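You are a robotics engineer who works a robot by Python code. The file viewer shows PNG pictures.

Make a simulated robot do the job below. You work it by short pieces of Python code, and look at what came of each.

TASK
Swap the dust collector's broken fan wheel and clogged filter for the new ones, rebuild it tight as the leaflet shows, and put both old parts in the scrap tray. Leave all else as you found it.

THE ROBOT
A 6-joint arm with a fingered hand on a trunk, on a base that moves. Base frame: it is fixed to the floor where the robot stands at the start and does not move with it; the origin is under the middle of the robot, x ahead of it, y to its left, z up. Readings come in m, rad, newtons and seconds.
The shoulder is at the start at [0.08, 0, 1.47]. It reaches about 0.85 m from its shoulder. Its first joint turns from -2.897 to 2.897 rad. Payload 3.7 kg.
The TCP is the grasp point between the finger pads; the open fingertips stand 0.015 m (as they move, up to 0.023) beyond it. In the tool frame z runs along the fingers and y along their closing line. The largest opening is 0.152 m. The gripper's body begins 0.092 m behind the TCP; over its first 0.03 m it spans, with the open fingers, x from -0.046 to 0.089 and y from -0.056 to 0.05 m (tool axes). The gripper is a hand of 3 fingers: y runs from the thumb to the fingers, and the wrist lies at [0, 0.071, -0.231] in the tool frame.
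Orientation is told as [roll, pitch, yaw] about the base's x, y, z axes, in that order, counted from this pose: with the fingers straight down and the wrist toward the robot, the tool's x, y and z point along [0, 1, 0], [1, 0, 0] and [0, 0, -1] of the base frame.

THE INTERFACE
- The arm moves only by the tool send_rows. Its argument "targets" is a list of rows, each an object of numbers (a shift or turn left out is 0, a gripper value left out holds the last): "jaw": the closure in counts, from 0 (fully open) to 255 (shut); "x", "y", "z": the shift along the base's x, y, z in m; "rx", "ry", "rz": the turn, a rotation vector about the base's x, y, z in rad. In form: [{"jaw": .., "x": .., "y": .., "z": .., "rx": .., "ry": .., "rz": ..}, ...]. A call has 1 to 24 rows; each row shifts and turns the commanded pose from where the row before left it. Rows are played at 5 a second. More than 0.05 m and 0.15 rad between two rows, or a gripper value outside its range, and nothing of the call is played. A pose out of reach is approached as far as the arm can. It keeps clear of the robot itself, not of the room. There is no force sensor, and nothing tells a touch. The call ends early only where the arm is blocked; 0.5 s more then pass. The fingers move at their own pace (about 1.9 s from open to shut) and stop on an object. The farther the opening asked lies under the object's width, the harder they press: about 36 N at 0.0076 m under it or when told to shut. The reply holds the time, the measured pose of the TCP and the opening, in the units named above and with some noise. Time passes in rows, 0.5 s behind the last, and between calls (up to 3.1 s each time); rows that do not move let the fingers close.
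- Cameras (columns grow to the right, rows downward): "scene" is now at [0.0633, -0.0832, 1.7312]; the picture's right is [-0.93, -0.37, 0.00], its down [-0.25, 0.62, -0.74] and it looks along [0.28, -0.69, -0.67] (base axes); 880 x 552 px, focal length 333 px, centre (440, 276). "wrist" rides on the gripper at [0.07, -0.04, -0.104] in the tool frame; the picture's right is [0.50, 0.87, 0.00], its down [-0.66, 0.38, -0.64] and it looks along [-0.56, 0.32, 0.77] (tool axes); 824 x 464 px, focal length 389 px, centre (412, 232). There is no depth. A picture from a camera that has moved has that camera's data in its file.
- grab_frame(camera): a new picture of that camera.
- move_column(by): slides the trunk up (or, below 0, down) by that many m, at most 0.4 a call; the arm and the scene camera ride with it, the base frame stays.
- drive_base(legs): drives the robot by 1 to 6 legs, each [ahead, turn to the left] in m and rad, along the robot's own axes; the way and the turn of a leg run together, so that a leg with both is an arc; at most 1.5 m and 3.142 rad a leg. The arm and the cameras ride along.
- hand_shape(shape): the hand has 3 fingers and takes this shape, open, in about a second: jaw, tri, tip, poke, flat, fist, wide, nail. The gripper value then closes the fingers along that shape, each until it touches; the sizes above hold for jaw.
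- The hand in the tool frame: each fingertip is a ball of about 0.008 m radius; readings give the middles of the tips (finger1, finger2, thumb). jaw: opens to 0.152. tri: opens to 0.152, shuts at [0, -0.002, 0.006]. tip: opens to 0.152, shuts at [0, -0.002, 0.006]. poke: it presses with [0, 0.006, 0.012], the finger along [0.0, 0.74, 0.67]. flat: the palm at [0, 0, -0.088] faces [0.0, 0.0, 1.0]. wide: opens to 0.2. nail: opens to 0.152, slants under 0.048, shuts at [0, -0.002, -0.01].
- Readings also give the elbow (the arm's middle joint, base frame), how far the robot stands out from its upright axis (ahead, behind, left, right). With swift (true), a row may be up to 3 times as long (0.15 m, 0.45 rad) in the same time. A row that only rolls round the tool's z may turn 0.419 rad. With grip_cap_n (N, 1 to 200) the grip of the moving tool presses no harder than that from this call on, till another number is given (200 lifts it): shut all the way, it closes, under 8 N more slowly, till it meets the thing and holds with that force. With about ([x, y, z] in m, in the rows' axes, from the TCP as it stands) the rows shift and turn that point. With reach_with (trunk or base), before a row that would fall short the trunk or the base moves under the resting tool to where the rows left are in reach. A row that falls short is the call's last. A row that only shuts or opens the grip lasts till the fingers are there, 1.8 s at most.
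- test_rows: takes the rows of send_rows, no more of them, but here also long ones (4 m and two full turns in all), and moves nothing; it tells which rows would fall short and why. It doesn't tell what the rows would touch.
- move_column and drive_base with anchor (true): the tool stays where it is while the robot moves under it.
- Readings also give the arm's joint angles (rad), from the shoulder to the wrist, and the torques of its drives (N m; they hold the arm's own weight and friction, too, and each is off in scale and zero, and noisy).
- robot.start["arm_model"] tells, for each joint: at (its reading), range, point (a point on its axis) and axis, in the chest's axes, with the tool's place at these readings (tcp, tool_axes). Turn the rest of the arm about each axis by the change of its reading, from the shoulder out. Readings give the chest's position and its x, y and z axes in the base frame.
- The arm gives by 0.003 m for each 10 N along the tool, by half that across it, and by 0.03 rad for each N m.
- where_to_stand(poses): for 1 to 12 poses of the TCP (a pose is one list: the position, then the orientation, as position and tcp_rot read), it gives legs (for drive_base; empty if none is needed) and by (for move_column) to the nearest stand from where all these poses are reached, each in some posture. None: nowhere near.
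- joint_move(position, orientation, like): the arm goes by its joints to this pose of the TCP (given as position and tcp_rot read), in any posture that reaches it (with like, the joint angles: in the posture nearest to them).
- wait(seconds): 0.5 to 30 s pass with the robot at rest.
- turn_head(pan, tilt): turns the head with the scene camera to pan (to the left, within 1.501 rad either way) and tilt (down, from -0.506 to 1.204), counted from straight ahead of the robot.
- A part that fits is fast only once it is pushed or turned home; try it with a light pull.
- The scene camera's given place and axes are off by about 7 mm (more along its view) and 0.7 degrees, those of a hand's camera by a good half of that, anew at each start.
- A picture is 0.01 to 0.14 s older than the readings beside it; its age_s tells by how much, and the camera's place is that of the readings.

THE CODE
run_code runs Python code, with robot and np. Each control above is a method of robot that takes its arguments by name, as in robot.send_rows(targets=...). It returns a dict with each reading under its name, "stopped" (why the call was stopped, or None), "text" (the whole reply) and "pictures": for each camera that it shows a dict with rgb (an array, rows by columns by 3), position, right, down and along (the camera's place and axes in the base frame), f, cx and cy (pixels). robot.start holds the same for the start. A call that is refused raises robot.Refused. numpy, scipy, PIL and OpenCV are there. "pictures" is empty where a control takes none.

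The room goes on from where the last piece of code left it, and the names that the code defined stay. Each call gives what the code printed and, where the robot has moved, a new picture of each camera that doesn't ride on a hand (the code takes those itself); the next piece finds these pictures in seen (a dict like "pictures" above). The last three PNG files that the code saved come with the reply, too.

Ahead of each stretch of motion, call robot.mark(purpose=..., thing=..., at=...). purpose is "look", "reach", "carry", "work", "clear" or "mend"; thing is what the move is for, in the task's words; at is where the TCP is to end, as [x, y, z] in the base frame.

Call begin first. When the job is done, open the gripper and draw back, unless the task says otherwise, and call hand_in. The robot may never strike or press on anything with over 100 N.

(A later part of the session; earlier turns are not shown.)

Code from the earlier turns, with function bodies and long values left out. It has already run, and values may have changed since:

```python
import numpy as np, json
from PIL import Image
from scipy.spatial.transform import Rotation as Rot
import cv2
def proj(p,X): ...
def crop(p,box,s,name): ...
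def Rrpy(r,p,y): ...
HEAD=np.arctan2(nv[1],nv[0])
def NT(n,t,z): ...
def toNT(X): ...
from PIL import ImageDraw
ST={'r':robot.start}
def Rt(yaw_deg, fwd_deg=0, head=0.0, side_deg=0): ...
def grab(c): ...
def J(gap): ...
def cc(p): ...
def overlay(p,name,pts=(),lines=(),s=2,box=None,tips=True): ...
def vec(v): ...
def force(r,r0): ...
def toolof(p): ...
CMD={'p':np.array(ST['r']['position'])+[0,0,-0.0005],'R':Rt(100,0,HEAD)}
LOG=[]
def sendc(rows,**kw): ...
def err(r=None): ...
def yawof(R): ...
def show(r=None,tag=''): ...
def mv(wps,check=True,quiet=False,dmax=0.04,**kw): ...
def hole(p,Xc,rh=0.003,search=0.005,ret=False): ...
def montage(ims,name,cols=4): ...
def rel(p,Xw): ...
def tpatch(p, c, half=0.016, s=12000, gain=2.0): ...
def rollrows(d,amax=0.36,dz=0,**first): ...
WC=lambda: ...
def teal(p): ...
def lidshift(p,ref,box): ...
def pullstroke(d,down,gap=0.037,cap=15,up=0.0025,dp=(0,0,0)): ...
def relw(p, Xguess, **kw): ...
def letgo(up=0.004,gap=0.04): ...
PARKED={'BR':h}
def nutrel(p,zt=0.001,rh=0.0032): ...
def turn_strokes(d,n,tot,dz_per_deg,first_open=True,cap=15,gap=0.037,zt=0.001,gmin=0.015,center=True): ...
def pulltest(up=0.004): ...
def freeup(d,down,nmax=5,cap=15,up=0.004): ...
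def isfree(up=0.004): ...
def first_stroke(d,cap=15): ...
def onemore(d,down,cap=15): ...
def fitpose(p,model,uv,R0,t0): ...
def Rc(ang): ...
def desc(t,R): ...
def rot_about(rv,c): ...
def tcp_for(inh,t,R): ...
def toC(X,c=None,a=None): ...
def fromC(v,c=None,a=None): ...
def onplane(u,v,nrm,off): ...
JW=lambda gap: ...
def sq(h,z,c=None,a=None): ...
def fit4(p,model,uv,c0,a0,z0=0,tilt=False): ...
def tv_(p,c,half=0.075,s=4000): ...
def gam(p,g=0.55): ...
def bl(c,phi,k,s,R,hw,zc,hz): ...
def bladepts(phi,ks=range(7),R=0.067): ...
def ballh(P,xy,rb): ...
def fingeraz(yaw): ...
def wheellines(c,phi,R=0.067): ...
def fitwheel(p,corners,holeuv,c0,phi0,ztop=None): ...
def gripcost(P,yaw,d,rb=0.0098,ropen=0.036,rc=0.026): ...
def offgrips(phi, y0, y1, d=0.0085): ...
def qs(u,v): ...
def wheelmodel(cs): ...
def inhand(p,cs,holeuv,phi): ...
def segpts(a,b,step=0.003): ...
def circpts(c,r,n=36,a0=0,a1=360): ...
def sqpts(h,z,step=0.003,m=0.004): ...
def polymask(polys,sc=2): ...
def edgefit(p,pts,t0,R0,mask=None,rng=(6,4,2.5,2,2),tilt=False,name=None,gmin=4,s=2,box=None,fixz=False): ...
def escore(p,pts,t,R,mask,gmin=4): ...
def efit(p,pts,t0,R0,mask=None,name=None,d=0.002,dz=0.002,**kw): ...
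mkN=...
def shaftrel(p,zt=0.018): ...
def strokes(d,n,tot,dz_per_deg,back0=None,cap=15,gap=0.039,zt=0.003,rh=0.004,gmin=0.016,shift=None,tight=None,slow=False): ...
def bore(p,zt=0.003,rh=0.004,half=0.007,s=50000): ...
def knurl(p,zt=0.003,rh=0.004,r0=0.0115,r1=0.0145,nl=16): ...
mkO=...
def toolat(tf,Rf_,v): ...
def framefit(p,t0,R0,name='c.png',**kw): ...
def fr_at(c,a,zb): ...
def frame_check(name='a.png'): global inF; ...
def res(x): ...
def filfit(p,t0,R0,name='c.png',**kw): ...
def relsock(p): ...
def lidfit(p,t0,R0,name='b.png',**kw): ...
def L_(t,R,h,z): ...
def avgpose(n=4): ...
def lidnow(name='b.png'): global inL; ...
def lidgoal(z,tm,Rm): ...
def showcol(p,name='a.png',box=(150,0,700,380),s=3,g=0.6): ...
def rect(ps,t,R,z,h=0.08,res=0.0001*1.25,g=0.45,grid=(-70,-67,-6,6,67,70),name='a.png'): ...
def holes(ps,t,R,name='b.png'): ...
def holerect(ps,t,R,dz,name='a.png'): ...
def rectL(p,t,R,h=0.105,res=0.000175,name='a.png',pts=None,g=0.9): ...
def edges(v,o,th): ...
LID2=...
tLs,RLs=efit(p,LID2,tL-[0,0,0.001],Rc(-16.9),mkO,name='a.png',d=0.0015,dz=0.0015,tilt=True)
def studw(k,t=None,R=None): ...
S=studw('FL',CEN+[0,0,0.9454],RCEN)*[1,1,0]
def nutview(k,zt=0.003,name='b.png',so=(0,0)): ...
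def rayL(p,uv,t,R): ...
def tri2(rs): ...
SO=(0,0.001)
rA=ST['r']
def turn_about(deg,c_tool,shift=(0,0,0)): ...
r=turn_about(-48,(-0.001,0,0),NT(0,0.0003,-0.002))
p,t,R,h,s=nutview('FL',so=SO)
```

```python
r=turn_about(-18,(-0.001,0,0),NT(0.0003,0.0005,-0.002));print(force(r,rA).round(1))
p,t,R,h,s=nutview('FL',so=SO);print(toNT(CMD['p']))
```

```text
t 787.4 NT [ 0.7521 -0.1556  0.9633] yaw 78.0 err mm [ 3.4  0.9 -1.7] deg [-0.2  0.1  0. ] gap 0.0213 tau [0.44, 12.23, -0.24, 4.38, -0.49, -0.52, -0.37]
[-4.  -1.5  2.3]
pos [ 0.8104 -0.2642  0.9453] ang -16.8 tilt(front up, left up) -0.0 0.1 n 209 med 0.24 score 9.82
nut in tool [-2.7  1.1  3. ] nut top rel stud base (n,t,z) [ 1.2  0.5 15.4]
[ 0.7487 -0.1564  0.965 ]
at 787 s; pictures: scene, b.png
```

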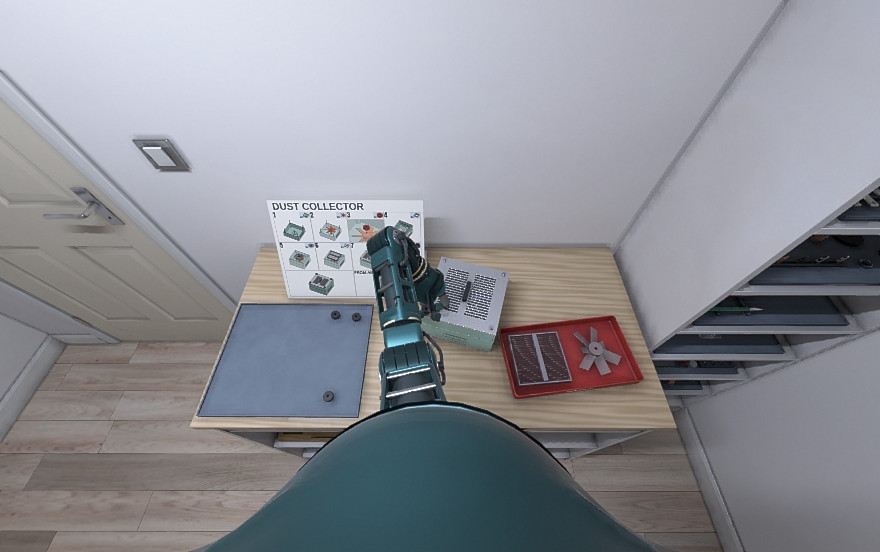

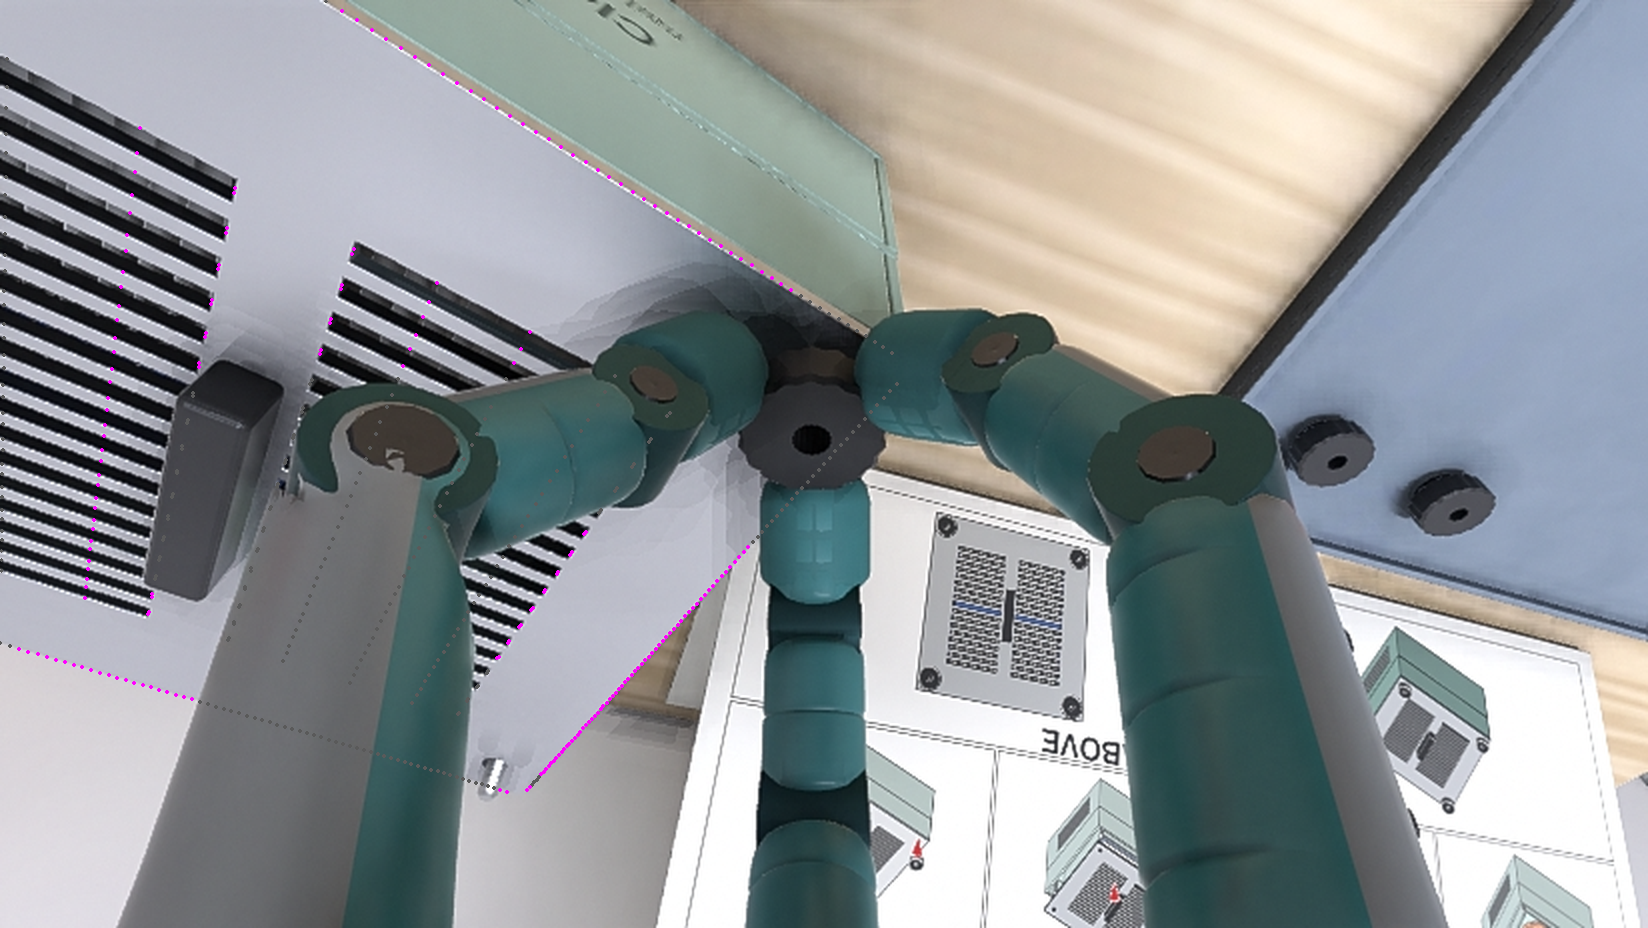

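```python
def holeray(p,zt=0.003,mask=None):
    t,R,n,m=edgefit(p,LID2,*ST['lid'],mkO if mask is None else mask,rng=(4,2.5,2,2))
    t_,R_=toolof(p);h=hole(p,t_+R_@np.array([0,0,zt]),rh=0.0032,search=0.007);q=cc(p)
    o=np.array(q['position']);d=(h-o)/np.linalg.norm(h-o);return (R.T@(o-t),R.T@d),R.T@(t_-t),m
ST['lid']=(t,R);ray0,tl0,m=holeray(p,mask=mkN);print(m)
sh=CMD['R']@np.array([-0.0012,0.0004,0])
r=sendc([dict(jaw=J(0.038))]+rollrows(93)+[vec(sh)]);show();rO=r
p1=grab('wrist');ST['lid']=efit(p1,LID2,tLs,RLs,mkO,name='b.png',d=0.002,dz=0.0015)
ray1,tl1,m=holeray(p1);X,e=tri2([ray0,ray1]);print('nut top in lid',(X*1000).round(1),e,'tool',(tl0*1000).round(1),(tl1*1000).round(1))
```

```text
0.24622231219276475
 t 790.0 NT [ 0.7518 -0.1568  0.9648] yaw 171.1 err mm [ 1.8 -0.5 -0.2] deg [-0.2  0.   0.1] gap 0.039 tau [-0.24, 10.35, -0.27, 6.09, -0.23, 0.68, -0.11]
pos [ 0.8085 -0.263   0.9455] ang -17.0 tilt(front up, left up) -0.0 0.1 n 102 med 0.24 score 8.63
nut top in lid [-86.2  87.   17.1] [np.float64(0.14), np.float64(0.14)] tool [-87.6  86.5  18.4] [-85.3  85.2  19.5]
at 790 s; pictures: scene, b.png
```

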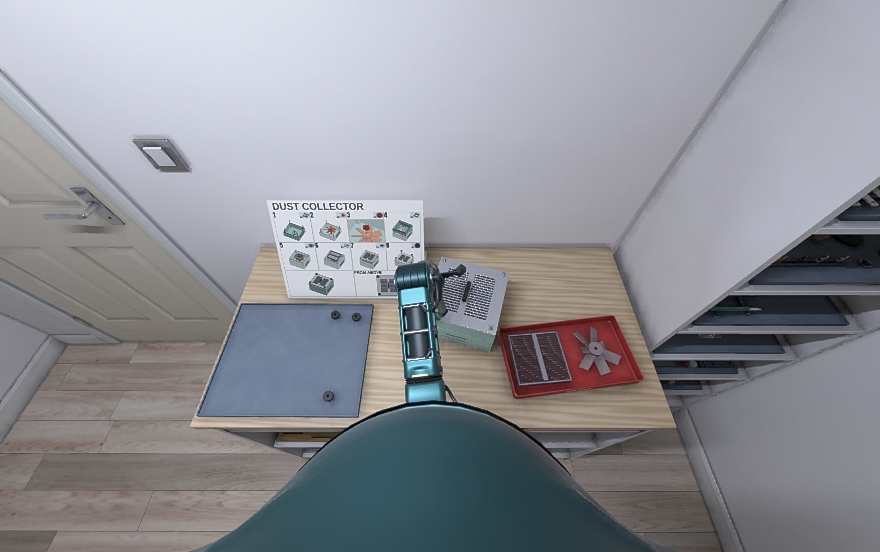

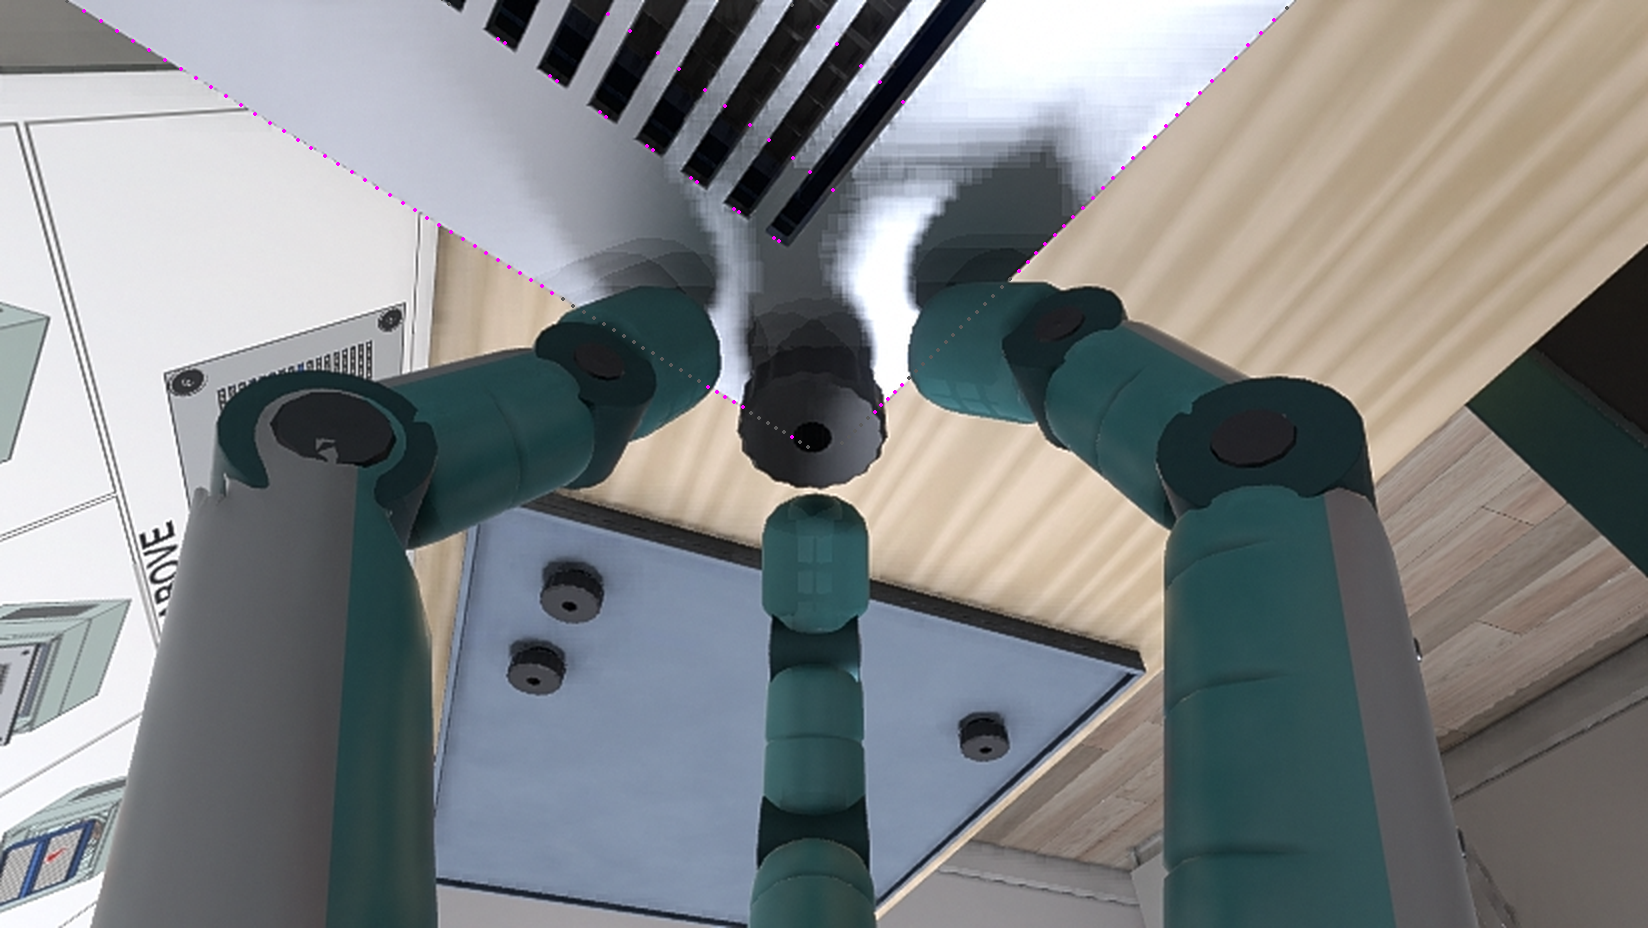

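```python
def nutz(p,ax,mask):
    t,R=efit_q(p,mask);ST['lid']=(t,R)
    t_,R_=toolof(p);h=hole(p,t_+R_@np.array([0,0,0.003]),rh=0.0032,search=0.007);q=cc(p)
    o=np.array(q['position']);d=R.T@(h-o);o=R.T@(o-t)
    lam=((np.array(ax)-o[:2])@d[:2])/(d[:2]@d[:2]);X=o+lam*d
    return X,R.T@(t_-t),t+R@X
def efit_q(p,mask):
    best=None
    for dx,dy in ((0,0),(.002,0),(-.002,0),(0,.002),(0,-.002)):
        t,R,n,m=edgefit(p,LID2,ST['lid'][0]+[dx,dy,0],ST['lid'][1],mask,rng=(4,2.5,2,2));sc=escore(p,LID2,t,R,mask)
        if best is None or sc>best[0]: best=(sc,t,R)
    return best[1:]
def screw(n,d,ax,tot,first_back=None,dzs=None,cap=15,gap=0.038,tight=0.35,shift=None,press=0):
    ims=[];acc=np.zeros(3) if shift is None else np.array(shift,float)
    for i in range(n):
        b=d if (i>0 or first_back is None) else first_back
        rows=([dict(jaw=J(gap))]+rollrows(b)) if b else []
        acc+=[0,0,-(dzs if dzs is not None else d/360*0.001)]
        if np.linalg.norm(acc)>0.0007: rows+=[vec(acc)];acc=np.zeros(3)
        rows+=[dict(jaw=255)]+([dict(z=-press)] if press and i==0 else [])+rollrows(-d)
        r=sendc(rows,grip_cap_n=cap);tot+=d
        p=grab('wrist');X,tl,Xw=nutz(p,ax,mkN);e=err()
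        print(tot,'nut',(X*1000).round(1),'tool',(tl*1000).round(1),'err',e[0].round(1),e[1].round(2),'gap',r['finger_gap'],'tau',r['joint torques'],'lid',desc(*ST['lid'])[:40])
        ims.append(tpatch(gam(p,0.7),rel(p,Xw),gain=1.1).resize((320,320)));ST['last']=p
        if r['finger_gap']<0.015 or r['finger_gap']>0.032: print('GRIP LOST?');break
        if e[1][2]>tight: print('resistance');break
    montage(ims,'a.png',cols=5);return tot
AXFL=(-0.0862,0.087)
tot=screw(3,93,AXFL,0,first_back=0,press=0.001)
```

```text
93 nut [-86.1  86.8  16.4] tool [-87.1  86.1  17.6] err [2.3 0.9 0.4] [-0.24 -0.01 -0.2 ] gap 0.0229 tau [0.34, 12.8, -0.29, 5.61, -0.5, -0.28, -0.31] lid pos [ 0.8103 -0.2638  0.9468] ang -17.3 
186 nut [-86.3  87.1  16.7] tool [-86.4  85.8  18. ] err [3.3 0.2 0.4] [-0.62 -0.16 -0.32] gap 0.0201 tau [0.48, 12.13, -0.27, 4.39, -0.43, -1.05, -0.55] lid pos [ 0.8109 -0.2648  0.9465] ang -17.3 
279 nut [-86.1  86.9  16.2] tool [-86.9  86.4  17.2] err [4.2 0.7 0.9] [-0.03  0.12 -0.15] gap 0.0203 tau [-0.92, 16.85, -0.33, 7.21, -0.54, 0.16, -0.13] lid pos [ 0.8106 -0.2625  0.945 ] ang -16.9
at 804 s; pictures: scene, a.png
```

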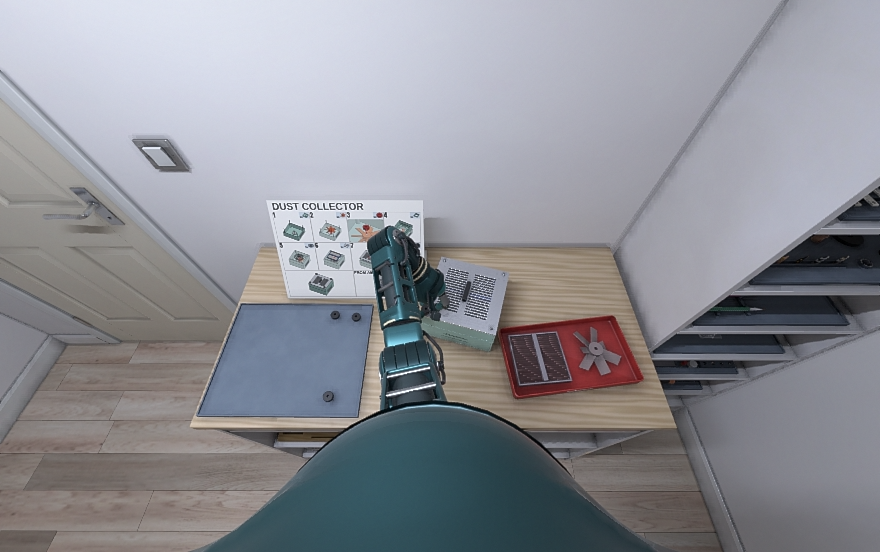

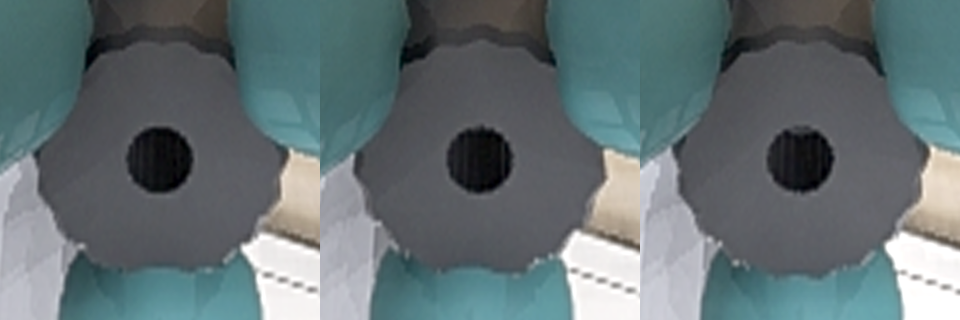

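```python
tot=screw(6,93,AXFL,tot,dzs=0.00005)
```

```text
372 nut [-86.2  87.   16.1] tool [-86.7  86.6  19.3] err [2.4 0.2 2.4] [-0.33 -0.16 -0.03] gap 0.0225 tau [-0.71, 12.63, -0.06, 4.68, 0.14, -0.41, -0.32] lid pos [ 0.8102 -0.2644  0.9454] ang -17.3 
465 nut [-86.3  87.1  15.9] tool [-86.4  86.3  19.7] err [ 2.7 -0.3  2.7] [ 0.02  0.11 -0.61] gap 0.0212 tau [0.01, 11.26, -0.33, 4.26, -0.08, -0.62, -0.4] lid pos [ 0.809  -0.2657  0.945 ] ang -17.7 
558 nut [-86.2  87.   15.7] tool [-86.5  86.3  19.4] err [ 2.5 -0.1  2.6] [-0.17  0.04 -0.21] gap 0.0201 tau [-0.12, 13.56, -0.14, 5.22, -0.12, -0.12, -0.34] lid pos [ 0.8105 -0.2647  0.9452] ang -16.9 
651 nut [-86.2  87.   15.1] tool [-87.3  86.9  17.8] err [3.9 0.7 0.9] [-0.46  0.04 -0.38] gap 0.0231 tau [0.63, 16.09, -0.37, 6.34, -0.87, 0.45, 0.03] lid pos [ 0.8095 -0.2636  0.9443] ang -17.4 
744 nut [-86.2  87.   15. ] tool [-86.1  85.7  18.2] err [ 2.6 -0.8  1.7] [-0.39  0.08 -0.26] gap 0.0202 tau [-1.12, 13.55, -0.21, 5.45, 0.28, -0.24, -0.29] lid pos [ 0.8085 -0.2649  0.945 ] ang -18.0 
837 nut [-86.2  87.   14.9] tool [-86.4  85.5  19.1] err [ 3.2 -1.1  1.7] [-0.5   0.11 -0.26] gap 0.0202 tau [-0.7, 13.75, -0.38, 5.13, 0.13, 0.18, -0.23] lid pos [ 0.811  -0.2645  0.9449] ang -16.9
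at 833 s; pictures: scene, a.png
```

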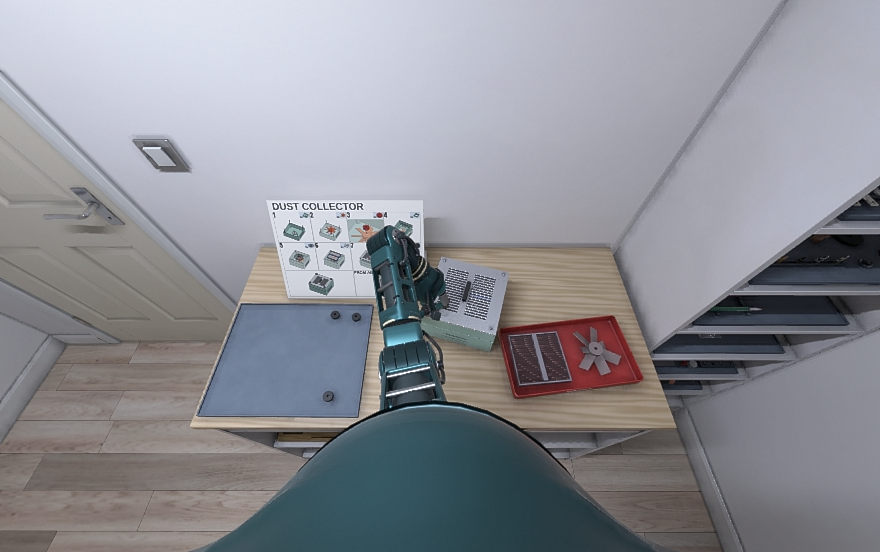

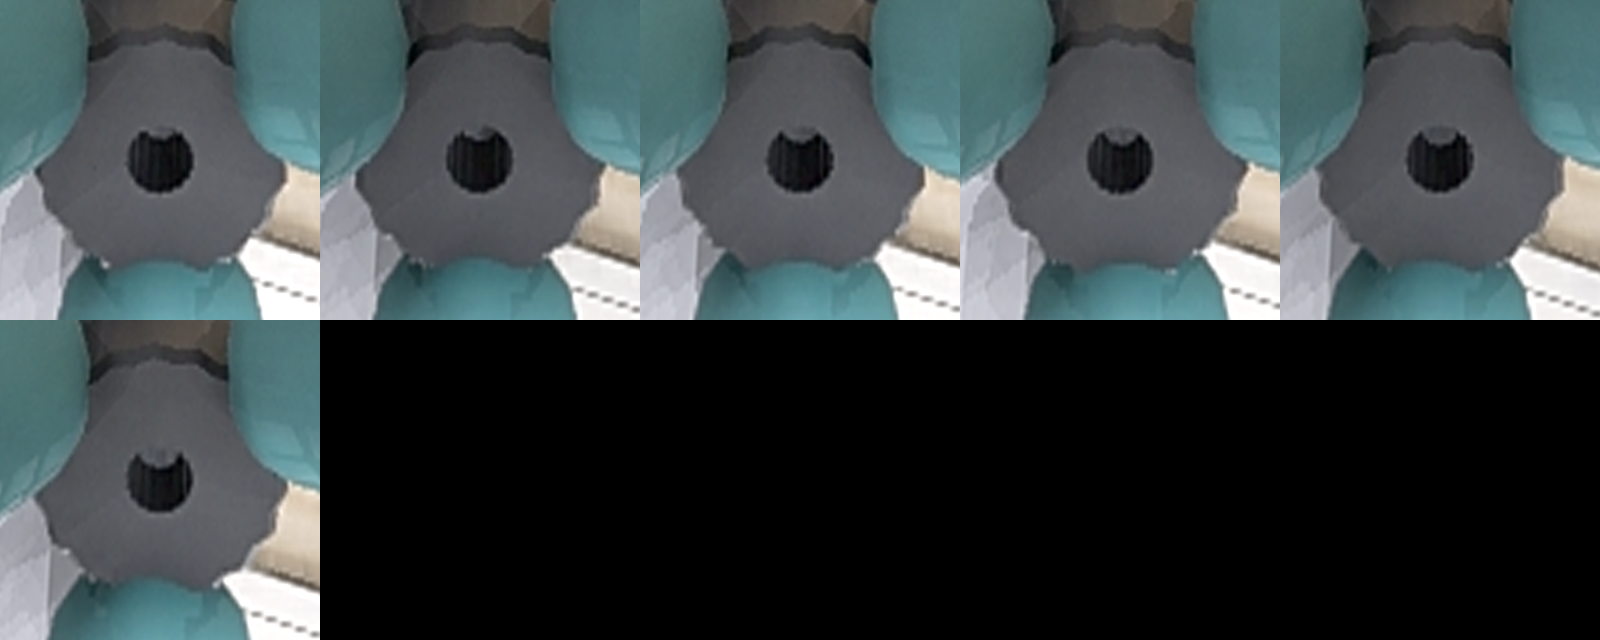

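```python
tot=screw(4,93,AXFL,tot,dzs=0.0,shift=[0,0,-0.0012])
```

```text
930 nut [-86.2  86.9  14.4] tool [-87.5  86.9  17.3] err [2.7 1.  1.1] [-0.12  0.26  0.25] gap 0.0204 tau [-0.22, 12.94, -0.17, 4.71, -0.41, 0.07, -0.21] lid pos [ 0.8099 -0.2628  0.9451] ang -16.8 
1023 nut [-86.2  87.   13.8] tool [-86.3  85.8  15.6] err [ 2.9  0.5 -1. ] [-0.33 -0.16 -0.32] gap 0.0208 tau [-2.24, 14.02, -0.18, 5.19, 0.28, -0.28, -0.33] lid pos [ 0.8101 -0.264   0.9459] ang -17.6 
1116 nut [-86.1  86.9  14.4] tool [-86.9  86.6  17. ] err [2.8 1.4 0.4] [-0.06  0.01 -0.43] gap 0.021 tau [-1.07, 14.0, -0.2, 5.48, 0.01, -0.17, -0.25] lid pos [ 0.8094 -0.2654  0.9434] ang -17.2 
1209 nut [-86.1  86.9  13.5] tool [-86.4  86.7  16.1] err [3.1 1.3 0.5] [-0.35  0.02 -0.15] gap 0.02 tau [1.11, 11.19, -0.29, 3.9, -0.53, -0.88, -0.3] lid pos [ 0.8089 -0.2658  0.9444] ang -17.4
at 854 s; pictures: scene, a.png
```

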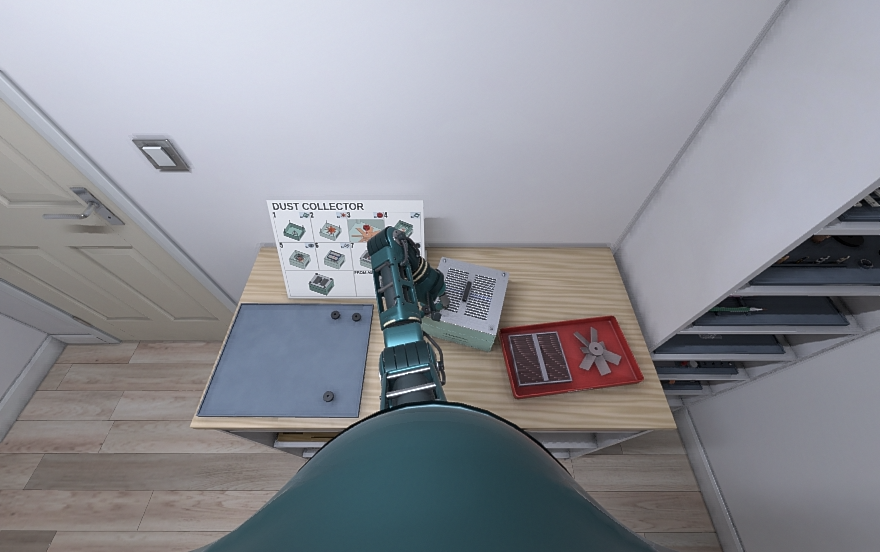

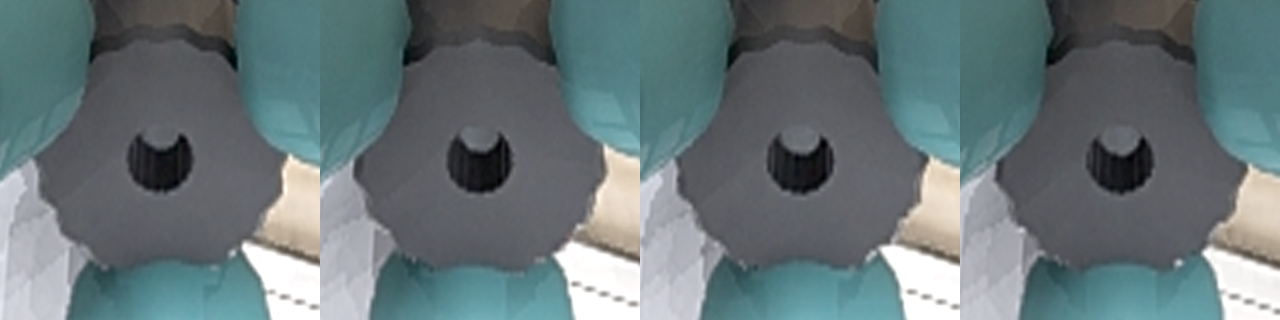

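```python
tot=screw(2,93,AXFL,tot,dzs=0.0,tight=0.15)
print(LOG[59][2]['joint torques'],[ (i,np.degrees(toNT(Rot.from_matrix(Rrpy(*LOG[i][2]['tcp_rot'])@LOG[i][1].T).as_rotvec())).round(2)[2]) for i in range(57,72)])
```

```text
1302 nut [-86.2  87.   14.1] tool [-87.4  84.5  16.8] err [2.2 0.2 0.4] [-0.62  0.13  0.65] gap 0.0202 tau [-0.72, 15.68, -0.29, 6.1, 0.14, 0.33, 0.16] lid pos [ 0.8098 -0.2645  0.9441] ang -16.9 
resistance
[-1.0, 10.83, -0.37, 7.47, 0.61, 0.88, 0.01] [(57, np.float64(-0.02)), (58, np.float64(-0.1)), (59, np.float64(0.25)), (60, np.float64(0.25)), (61, np.float64(-0.15)), (62, np.float64(0.19)), (63, np.float64(0.08)), (64, np.float64(-0.15)), (65, np.float64(-0.04)), (66, np.float64(0.31)), (67, np.float64(0.19)), (68, np.float64(-0.04)), (69, np.float64(0.31)), (70, np.float64(0.31)), (71, np.float64(-0.21))]
at 858 s; pictures: scene, a.png
```

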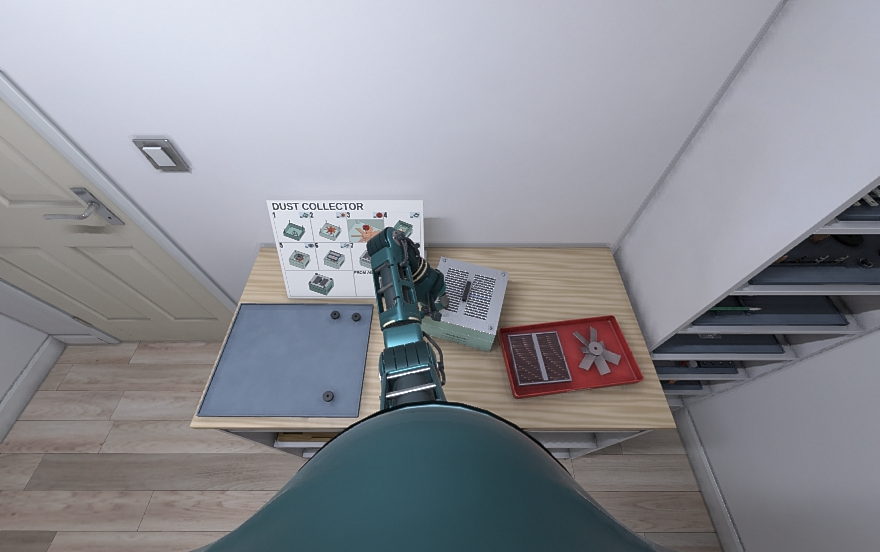

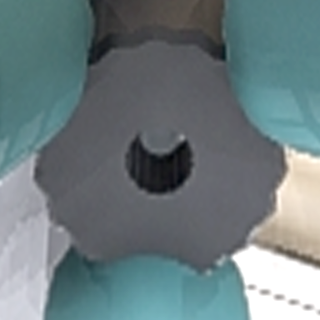

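```python
def lidpatch(p,ax,z=0.014,mask=None,g=0.6):
    t,R=efit_q(p,mkN if mask is None else mask);X,tl,Xw=nutz(p,ax,mkN if mask is None else mask)
    q=cc(p);h=0.018;res=0.000075;o=np.arange(-h,h,res);Xg,Yg=np.meshgrid(-o,-o,indexing='ij')
    P=np.stack([Xg,Yg,0*Xg],-1)@R.T+Xw
    uv=proj(q,P.reshape(-1,3)).reshape(len(o),len(o),2).astype(np.float32)-0.5
    im=cv2.remap(p['rgb'],uv[...,0],uv[...,1],cv2.INTER_CUBIC);I=Image.fromarray((np.clip(im/255,0,1)**g*255).astype(np.uint8));d=ImageDraw.Draw(I)
    for a in np.radians(np.arange(0,360,22.5)): d.line([(240+185*np.cos(a),240+185*np.sin(a)),(240+200*np.cos(a),240+200*np.sin(a))],fill=(255,255,0))
    print('nut',(X*1000).round(1),'lid',desc(t,R)[:40]);return I
def snug(ax,d=24,cap=21):
    r=sendc([dict(jaw=J(0.038))]+rollrows(d));pa=grab('wrist');A=lidpatch(pa,ax,mask=mkO)
    r=sendc([dict(jaw=255)]+rollrows(-d,amax=0.15),grip_cap_n=cap);show();pb=grab('wrist');B=lidpatch(pb,ax)
    r=sendc([dict(jaw=J(0.04))]);show();pc=grab('wrist');C=lidpatch(pc,ax,mask=mkO)
    montage([A,B,C],'a.png',cols=3)
snug(AXFL)
```

```text
nut [-86.1  86.9  14.3] lid pos [ 0.8116 -0.2629  0.944 ] ang -16.5 
 t 862.2 NT [ 0.7508 -0.1552  0.9614] yaw 78.3 err mm [ 0.9  1.  -0.6] deg [-0.   0.4  0.3] gap 0.0206 tau [0.17, 15.4, -0.3, 6.22, -0.36, 0.27, 0.27]
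nut [-86.2  87.   14.1] lid pos [ 0.809  -0.2644  0.9447] ang -17.4 
 t 863.4 NT [ 0.7539 -0.1555  0.9636] yaw 78.0 err mm [3.9 0.8 1.6] deg [ 0.   0.3 -0. ] gap 0.0408 tau [0.03, 13.24, -0.33, 5.38, -0.47, 0.09, -0.21]
nut [-86.2  87.   13.5] lid pos [ 0.811  -0.2655  0.9452] ang -16.9
at 863 s; pictures: scene, a.png
```

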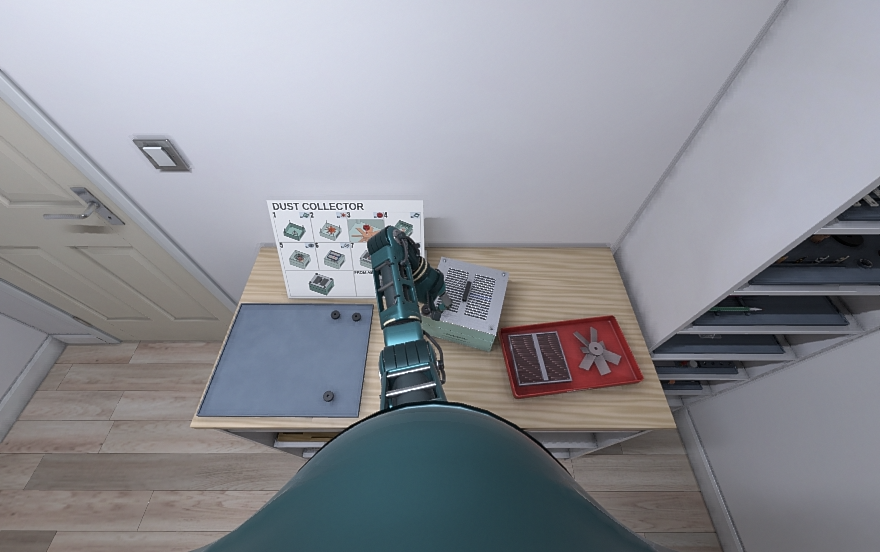

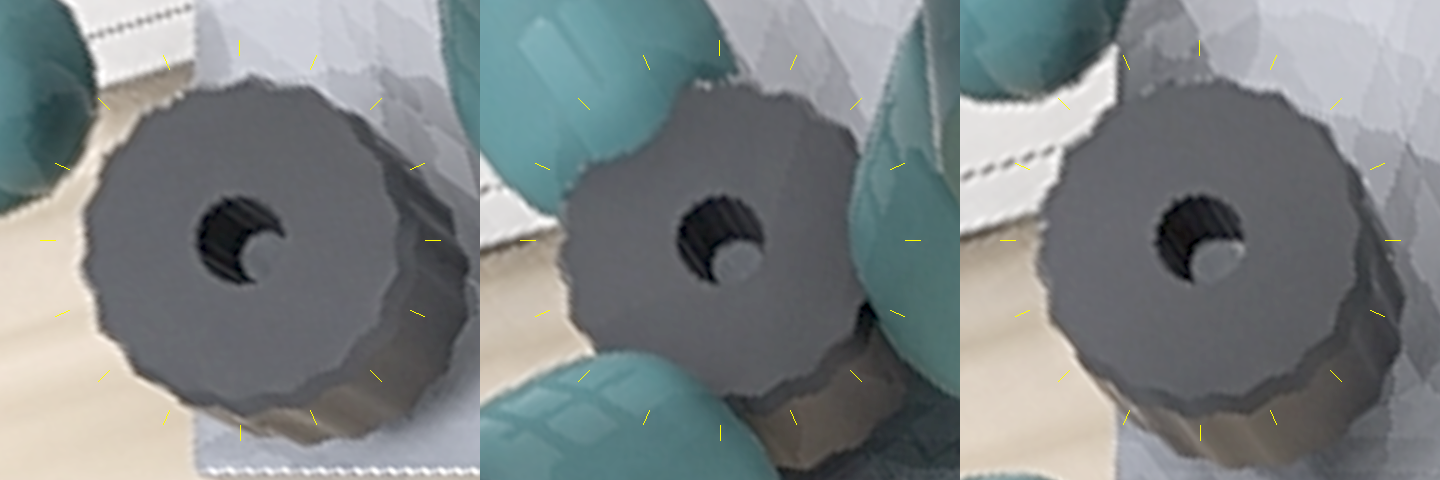

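```python
def fetch(k,yaw,via):
    robot.mark(purpose='clear',thing='thumb nut',at=list(map(float,CMD['p']+[0,0,0.028])))
    P=PARKED[k]*[1,1,0];y0=yawof(CMD['R'])
    mv([dict(p=CMD['p']+[0,0,0.012]),dict(p=CMD['p']+[0,0,0.028],R=Rt(y0+6,0,HEAD))],quiet=True)
    robot.mark(purpose='reach',thing='thumb nut',at=list(map(float,P+[0,0,0.8535])))
    mv(via+[dict(p=P+NT(-0.003,-0.001,0.876),R=Rt(yaw,0,HEAD),d=0.025)],dmax=0.045)
    p=grab('wrist');h,im=hole(p,P+[0,0,0.8515],rh=0.0032,search=0.009,ret=True);im.save('c.png');t_,R_=toolof(p);print(toNT(h),(toNT(h-t_)*1000).round(1))
    overlay(p,'b.png',pts=[h],s=1.5);return h,t_,R_
DEL=np.array([-0.0012,0.0006,0])   # where the tool's own axis shows in the camera's estimate
def takenut(h,t_,R_):
    d=(h-t_-R_@DEL)*[1,1,0];dz=0.8536-(t_[2]+ST['r']['position'][2])/2
    mv([dict(p=CMD['p']+d+[0,0,dz+0.006],d=0.011),dict(p=CMD['p']+d+[0,0,dz],d=0.003)])
    p=grab('wrist');d,h2=nutrel(p,0.002);print((toNT(d)*1000).round(1))
    r=sendc([dict(jaw=255)],grip_cap_n=12);show();print(r['fingertips'])
    p=grab('wrist');d,h2=nutrel(p,0.002);print('in tool',(toolof(p)[1].T@d*1000).round(1));crop(p,(300,110,520,310),4,'a.png')
hh=fetch('FR',148,[dict(p=NT(0.68,-0.06,0.975),R=Rt(112,0,HEAD),jaw=J(0.038)),dict(p=NT(0.59,0.06,0.925),R=Rt(140,0,HEAD))])
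```

```text
t 867.1 NT [0.5654 0.0913 0.8773] yaw 147.9 err mm [3.8 1.  1.3] deg [-0.   0.2 -0.1] gap 0.0371 tau [0.08, 9.36, -0.33, 5.75, -0.45, 0.3, -0.15]
[0.5642 0.0907 0.8515] [ -2.    0.2 -25. ]
at 867 s; pictures: scene, c.png, b.png
```

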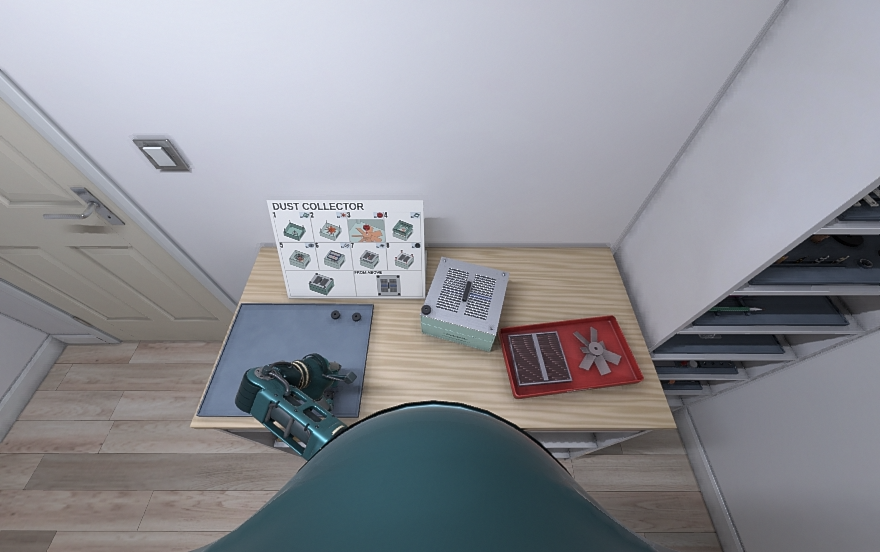

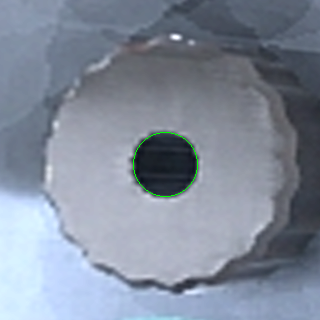

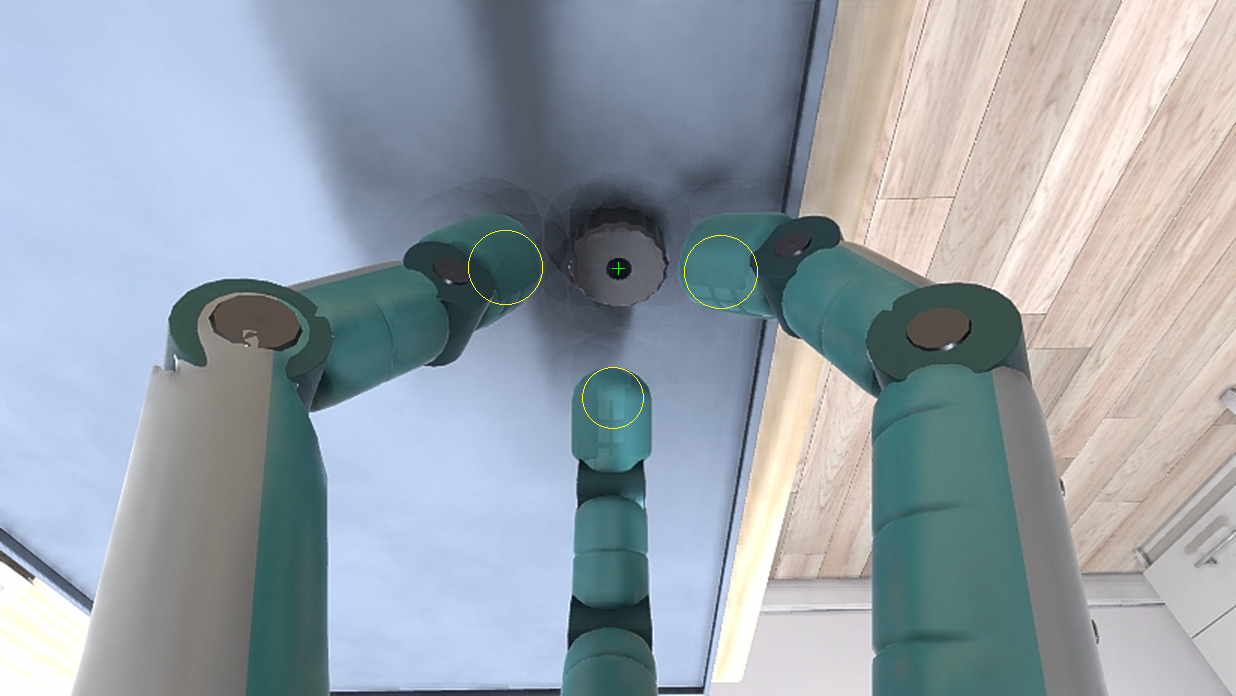

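```python
takenut(*hh)
assert 0.018<ST['r']['finger_gap']<0.027
tLs,RLs=NT(0.8098,-0.2640,0.945),Rc(-17.1)
S=studw('FR')*[1,1,0];print(toNT(S))
robot.mark(purpose='carry',thing='thumb nut',at=list(map(float,S+[0,0,0.966])))
mv([dict(p=CMD['p']+[0,0,0.012]),dict(p=NT(0.58,0.04,0.925)),dict(p=NT(0.645,-0.16,0.988)),dict(p=S+NT(-0.003,-0.002,0.99),d=0.03)],dmax=0.04)
p,t,R,h,s=nutview('FR',zt=0.002)
overlay(gam(p,0.8),'a.png',pts=[h,s,s+[0,0,0.0099]],s=5,box=(310,90,520,290),tips=False)
```

```text
t 868.3 NT [0.5634 0.0896 0.8545] yaw 147.9 err mm [3.9 0.4 1.8] deg [ 0.   0.3 -0.1] gap 0.0371 tau [-0.02, 9.23, -0.22, 5.33, -0.55, 0.22, -0.14]
[-0.9  2.5 -2. ]
 t 869.8 NT [0.5633 0.0896 0.8543] yaw 147.9 err mm [3.7 0.5 1.6] deg [ 0.   0.3 -0.1] gap 0.0203 tau [-0.02, 9.53, -0.26, 5.59, -0.53, 0.18, -0.17]
[[0.0166, 0.01, 0.0061], [-0.0143, 0.0078, 0.0047], [0.0003, -0.0167, 0.0053]]
in tool [0.4 1.8 2. ]
[ 0.7023 -0.3209  0.    ]
 t 873.6 NT [ 0.7041 -0.3219  0.9902] yaw 147.9 err mm [4.8 1.  0.2] deg [-0.1 -0.1 -0.1] gap 0.0201 tau [0.22, 8.8, -0.24, 6.31, -0.19, 0.86, -0.2]
pos [ 0.8091 -0.2619  0.9448] ang -16.7 tilt(front up, left up) -0.0 0.0 n 342 med 0.25 score 12.99
nut in tool [-0.   1.6  2. ] nut top rel stud base (n,t,z) [-0.2 -1.9 42.5]
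at 874 s; pictures: scene, b.png, a.png
```

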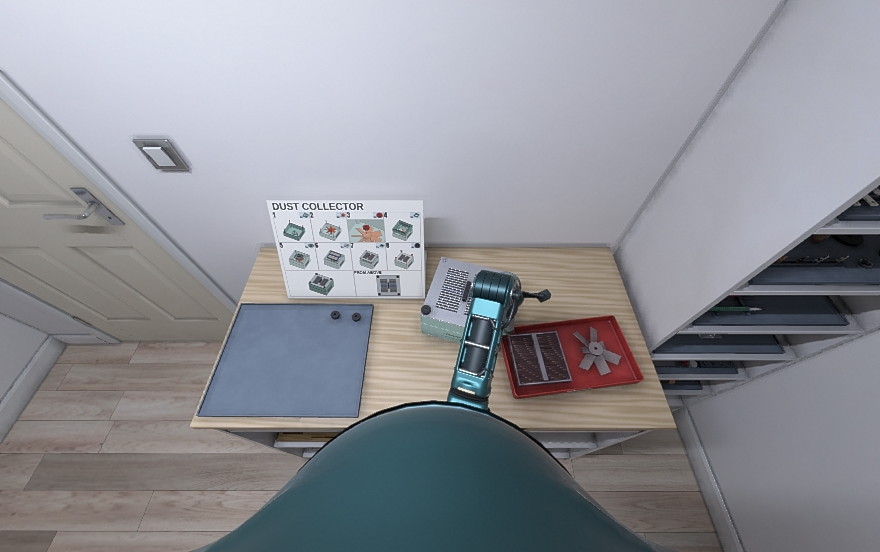

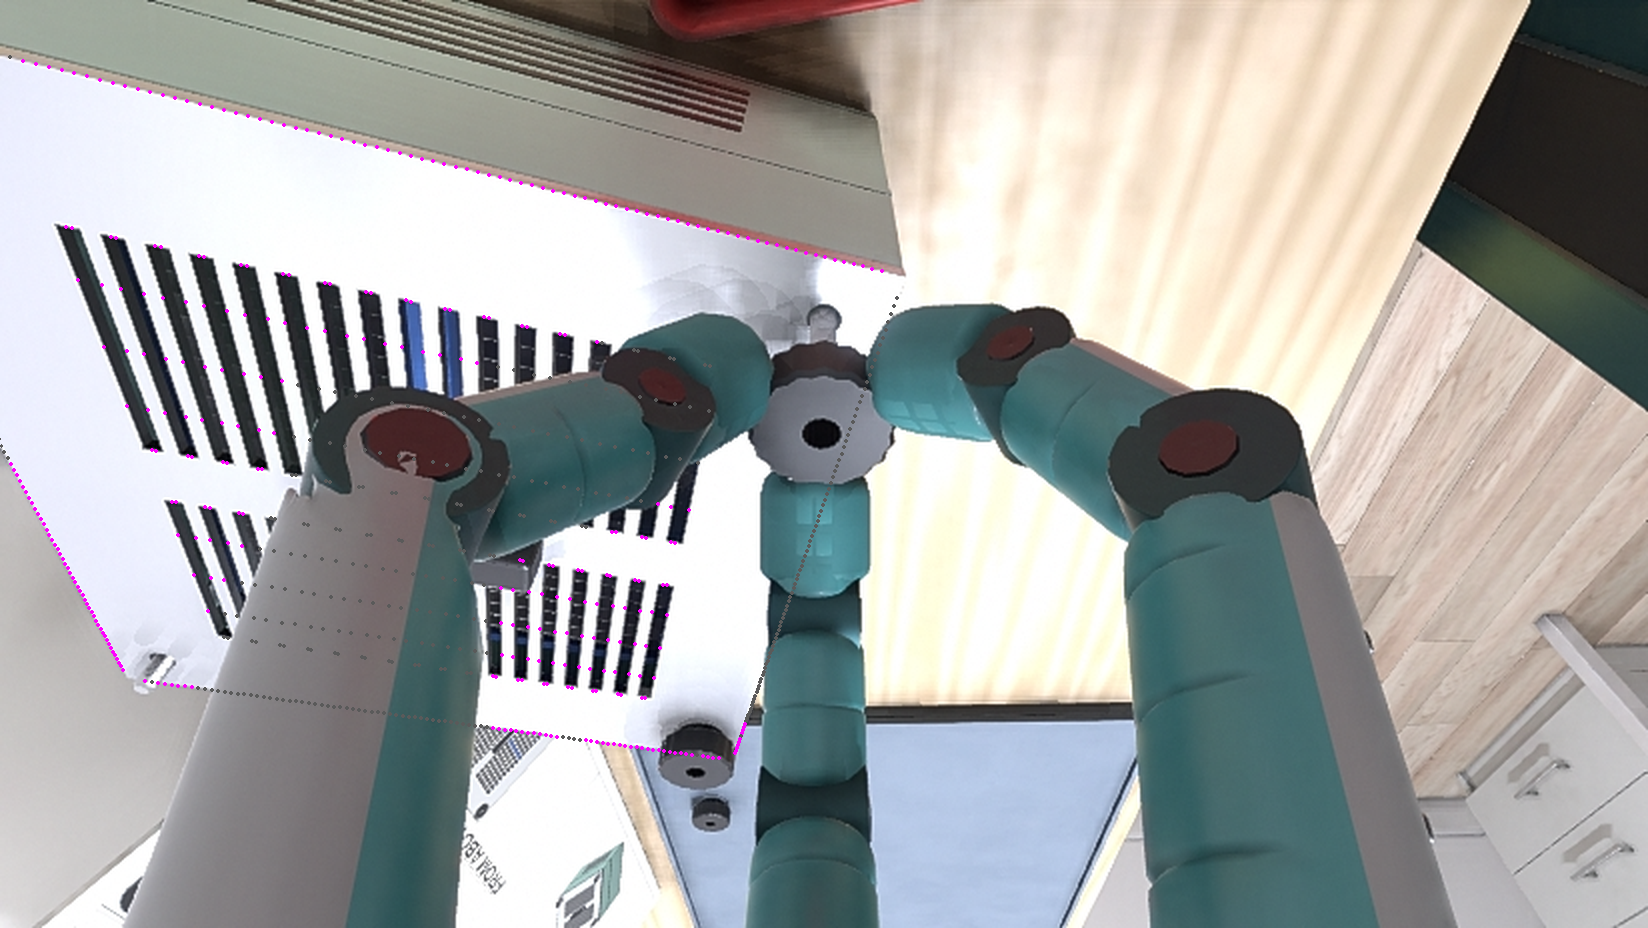

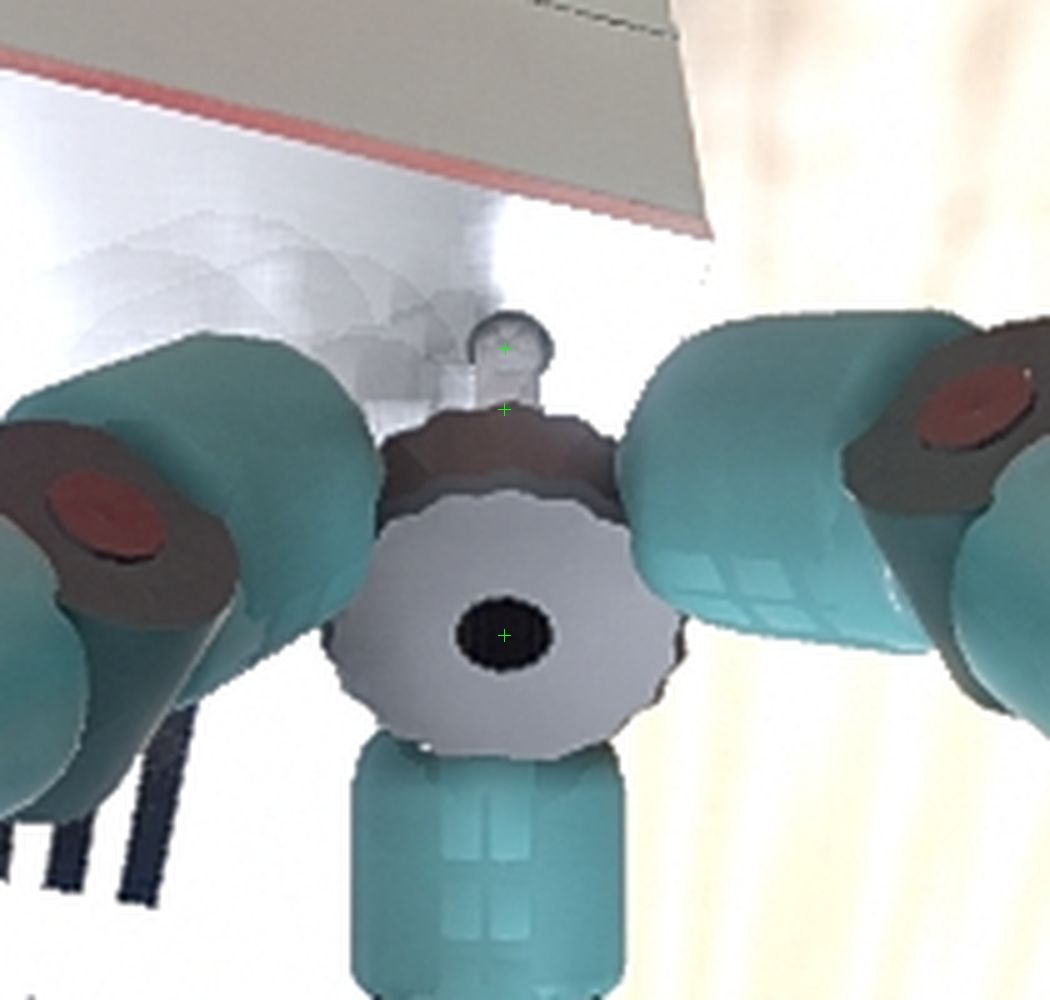

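```python
SO=(-0.0002,0.001);ZT=0.0023
mv([dict(p=CMD['p']+NT(0.0003,0.0029,-0.0165),d=0.006)]);rA=ST['r']
p,t,R,h,s=nutview('FR',zt=ZT,so=SO)
```

```text
t 874.7 NT [ 0.7031 -0.3177  0.9726] yaw 147.9 err mm [ 3.5  2.3 -0.9] deg [-0.1 -0.1 -0.1] gap 0.0201 tau [0.0, 8.83, -0.31, 6.54, -0.14, 0.81, -0.19]
pos [ 0.8101 -0.2634  0.9454] ang -16.7 tilt(front up, left up) -0.0 0.0 n 319 med 0.24 score 13.09
nut in tool [-0.2  1.6  2.3] nut top rel stud base (n,t,z) [-2.1  1.3 24.1]
at 875 s; pictures: scene, b.png
```

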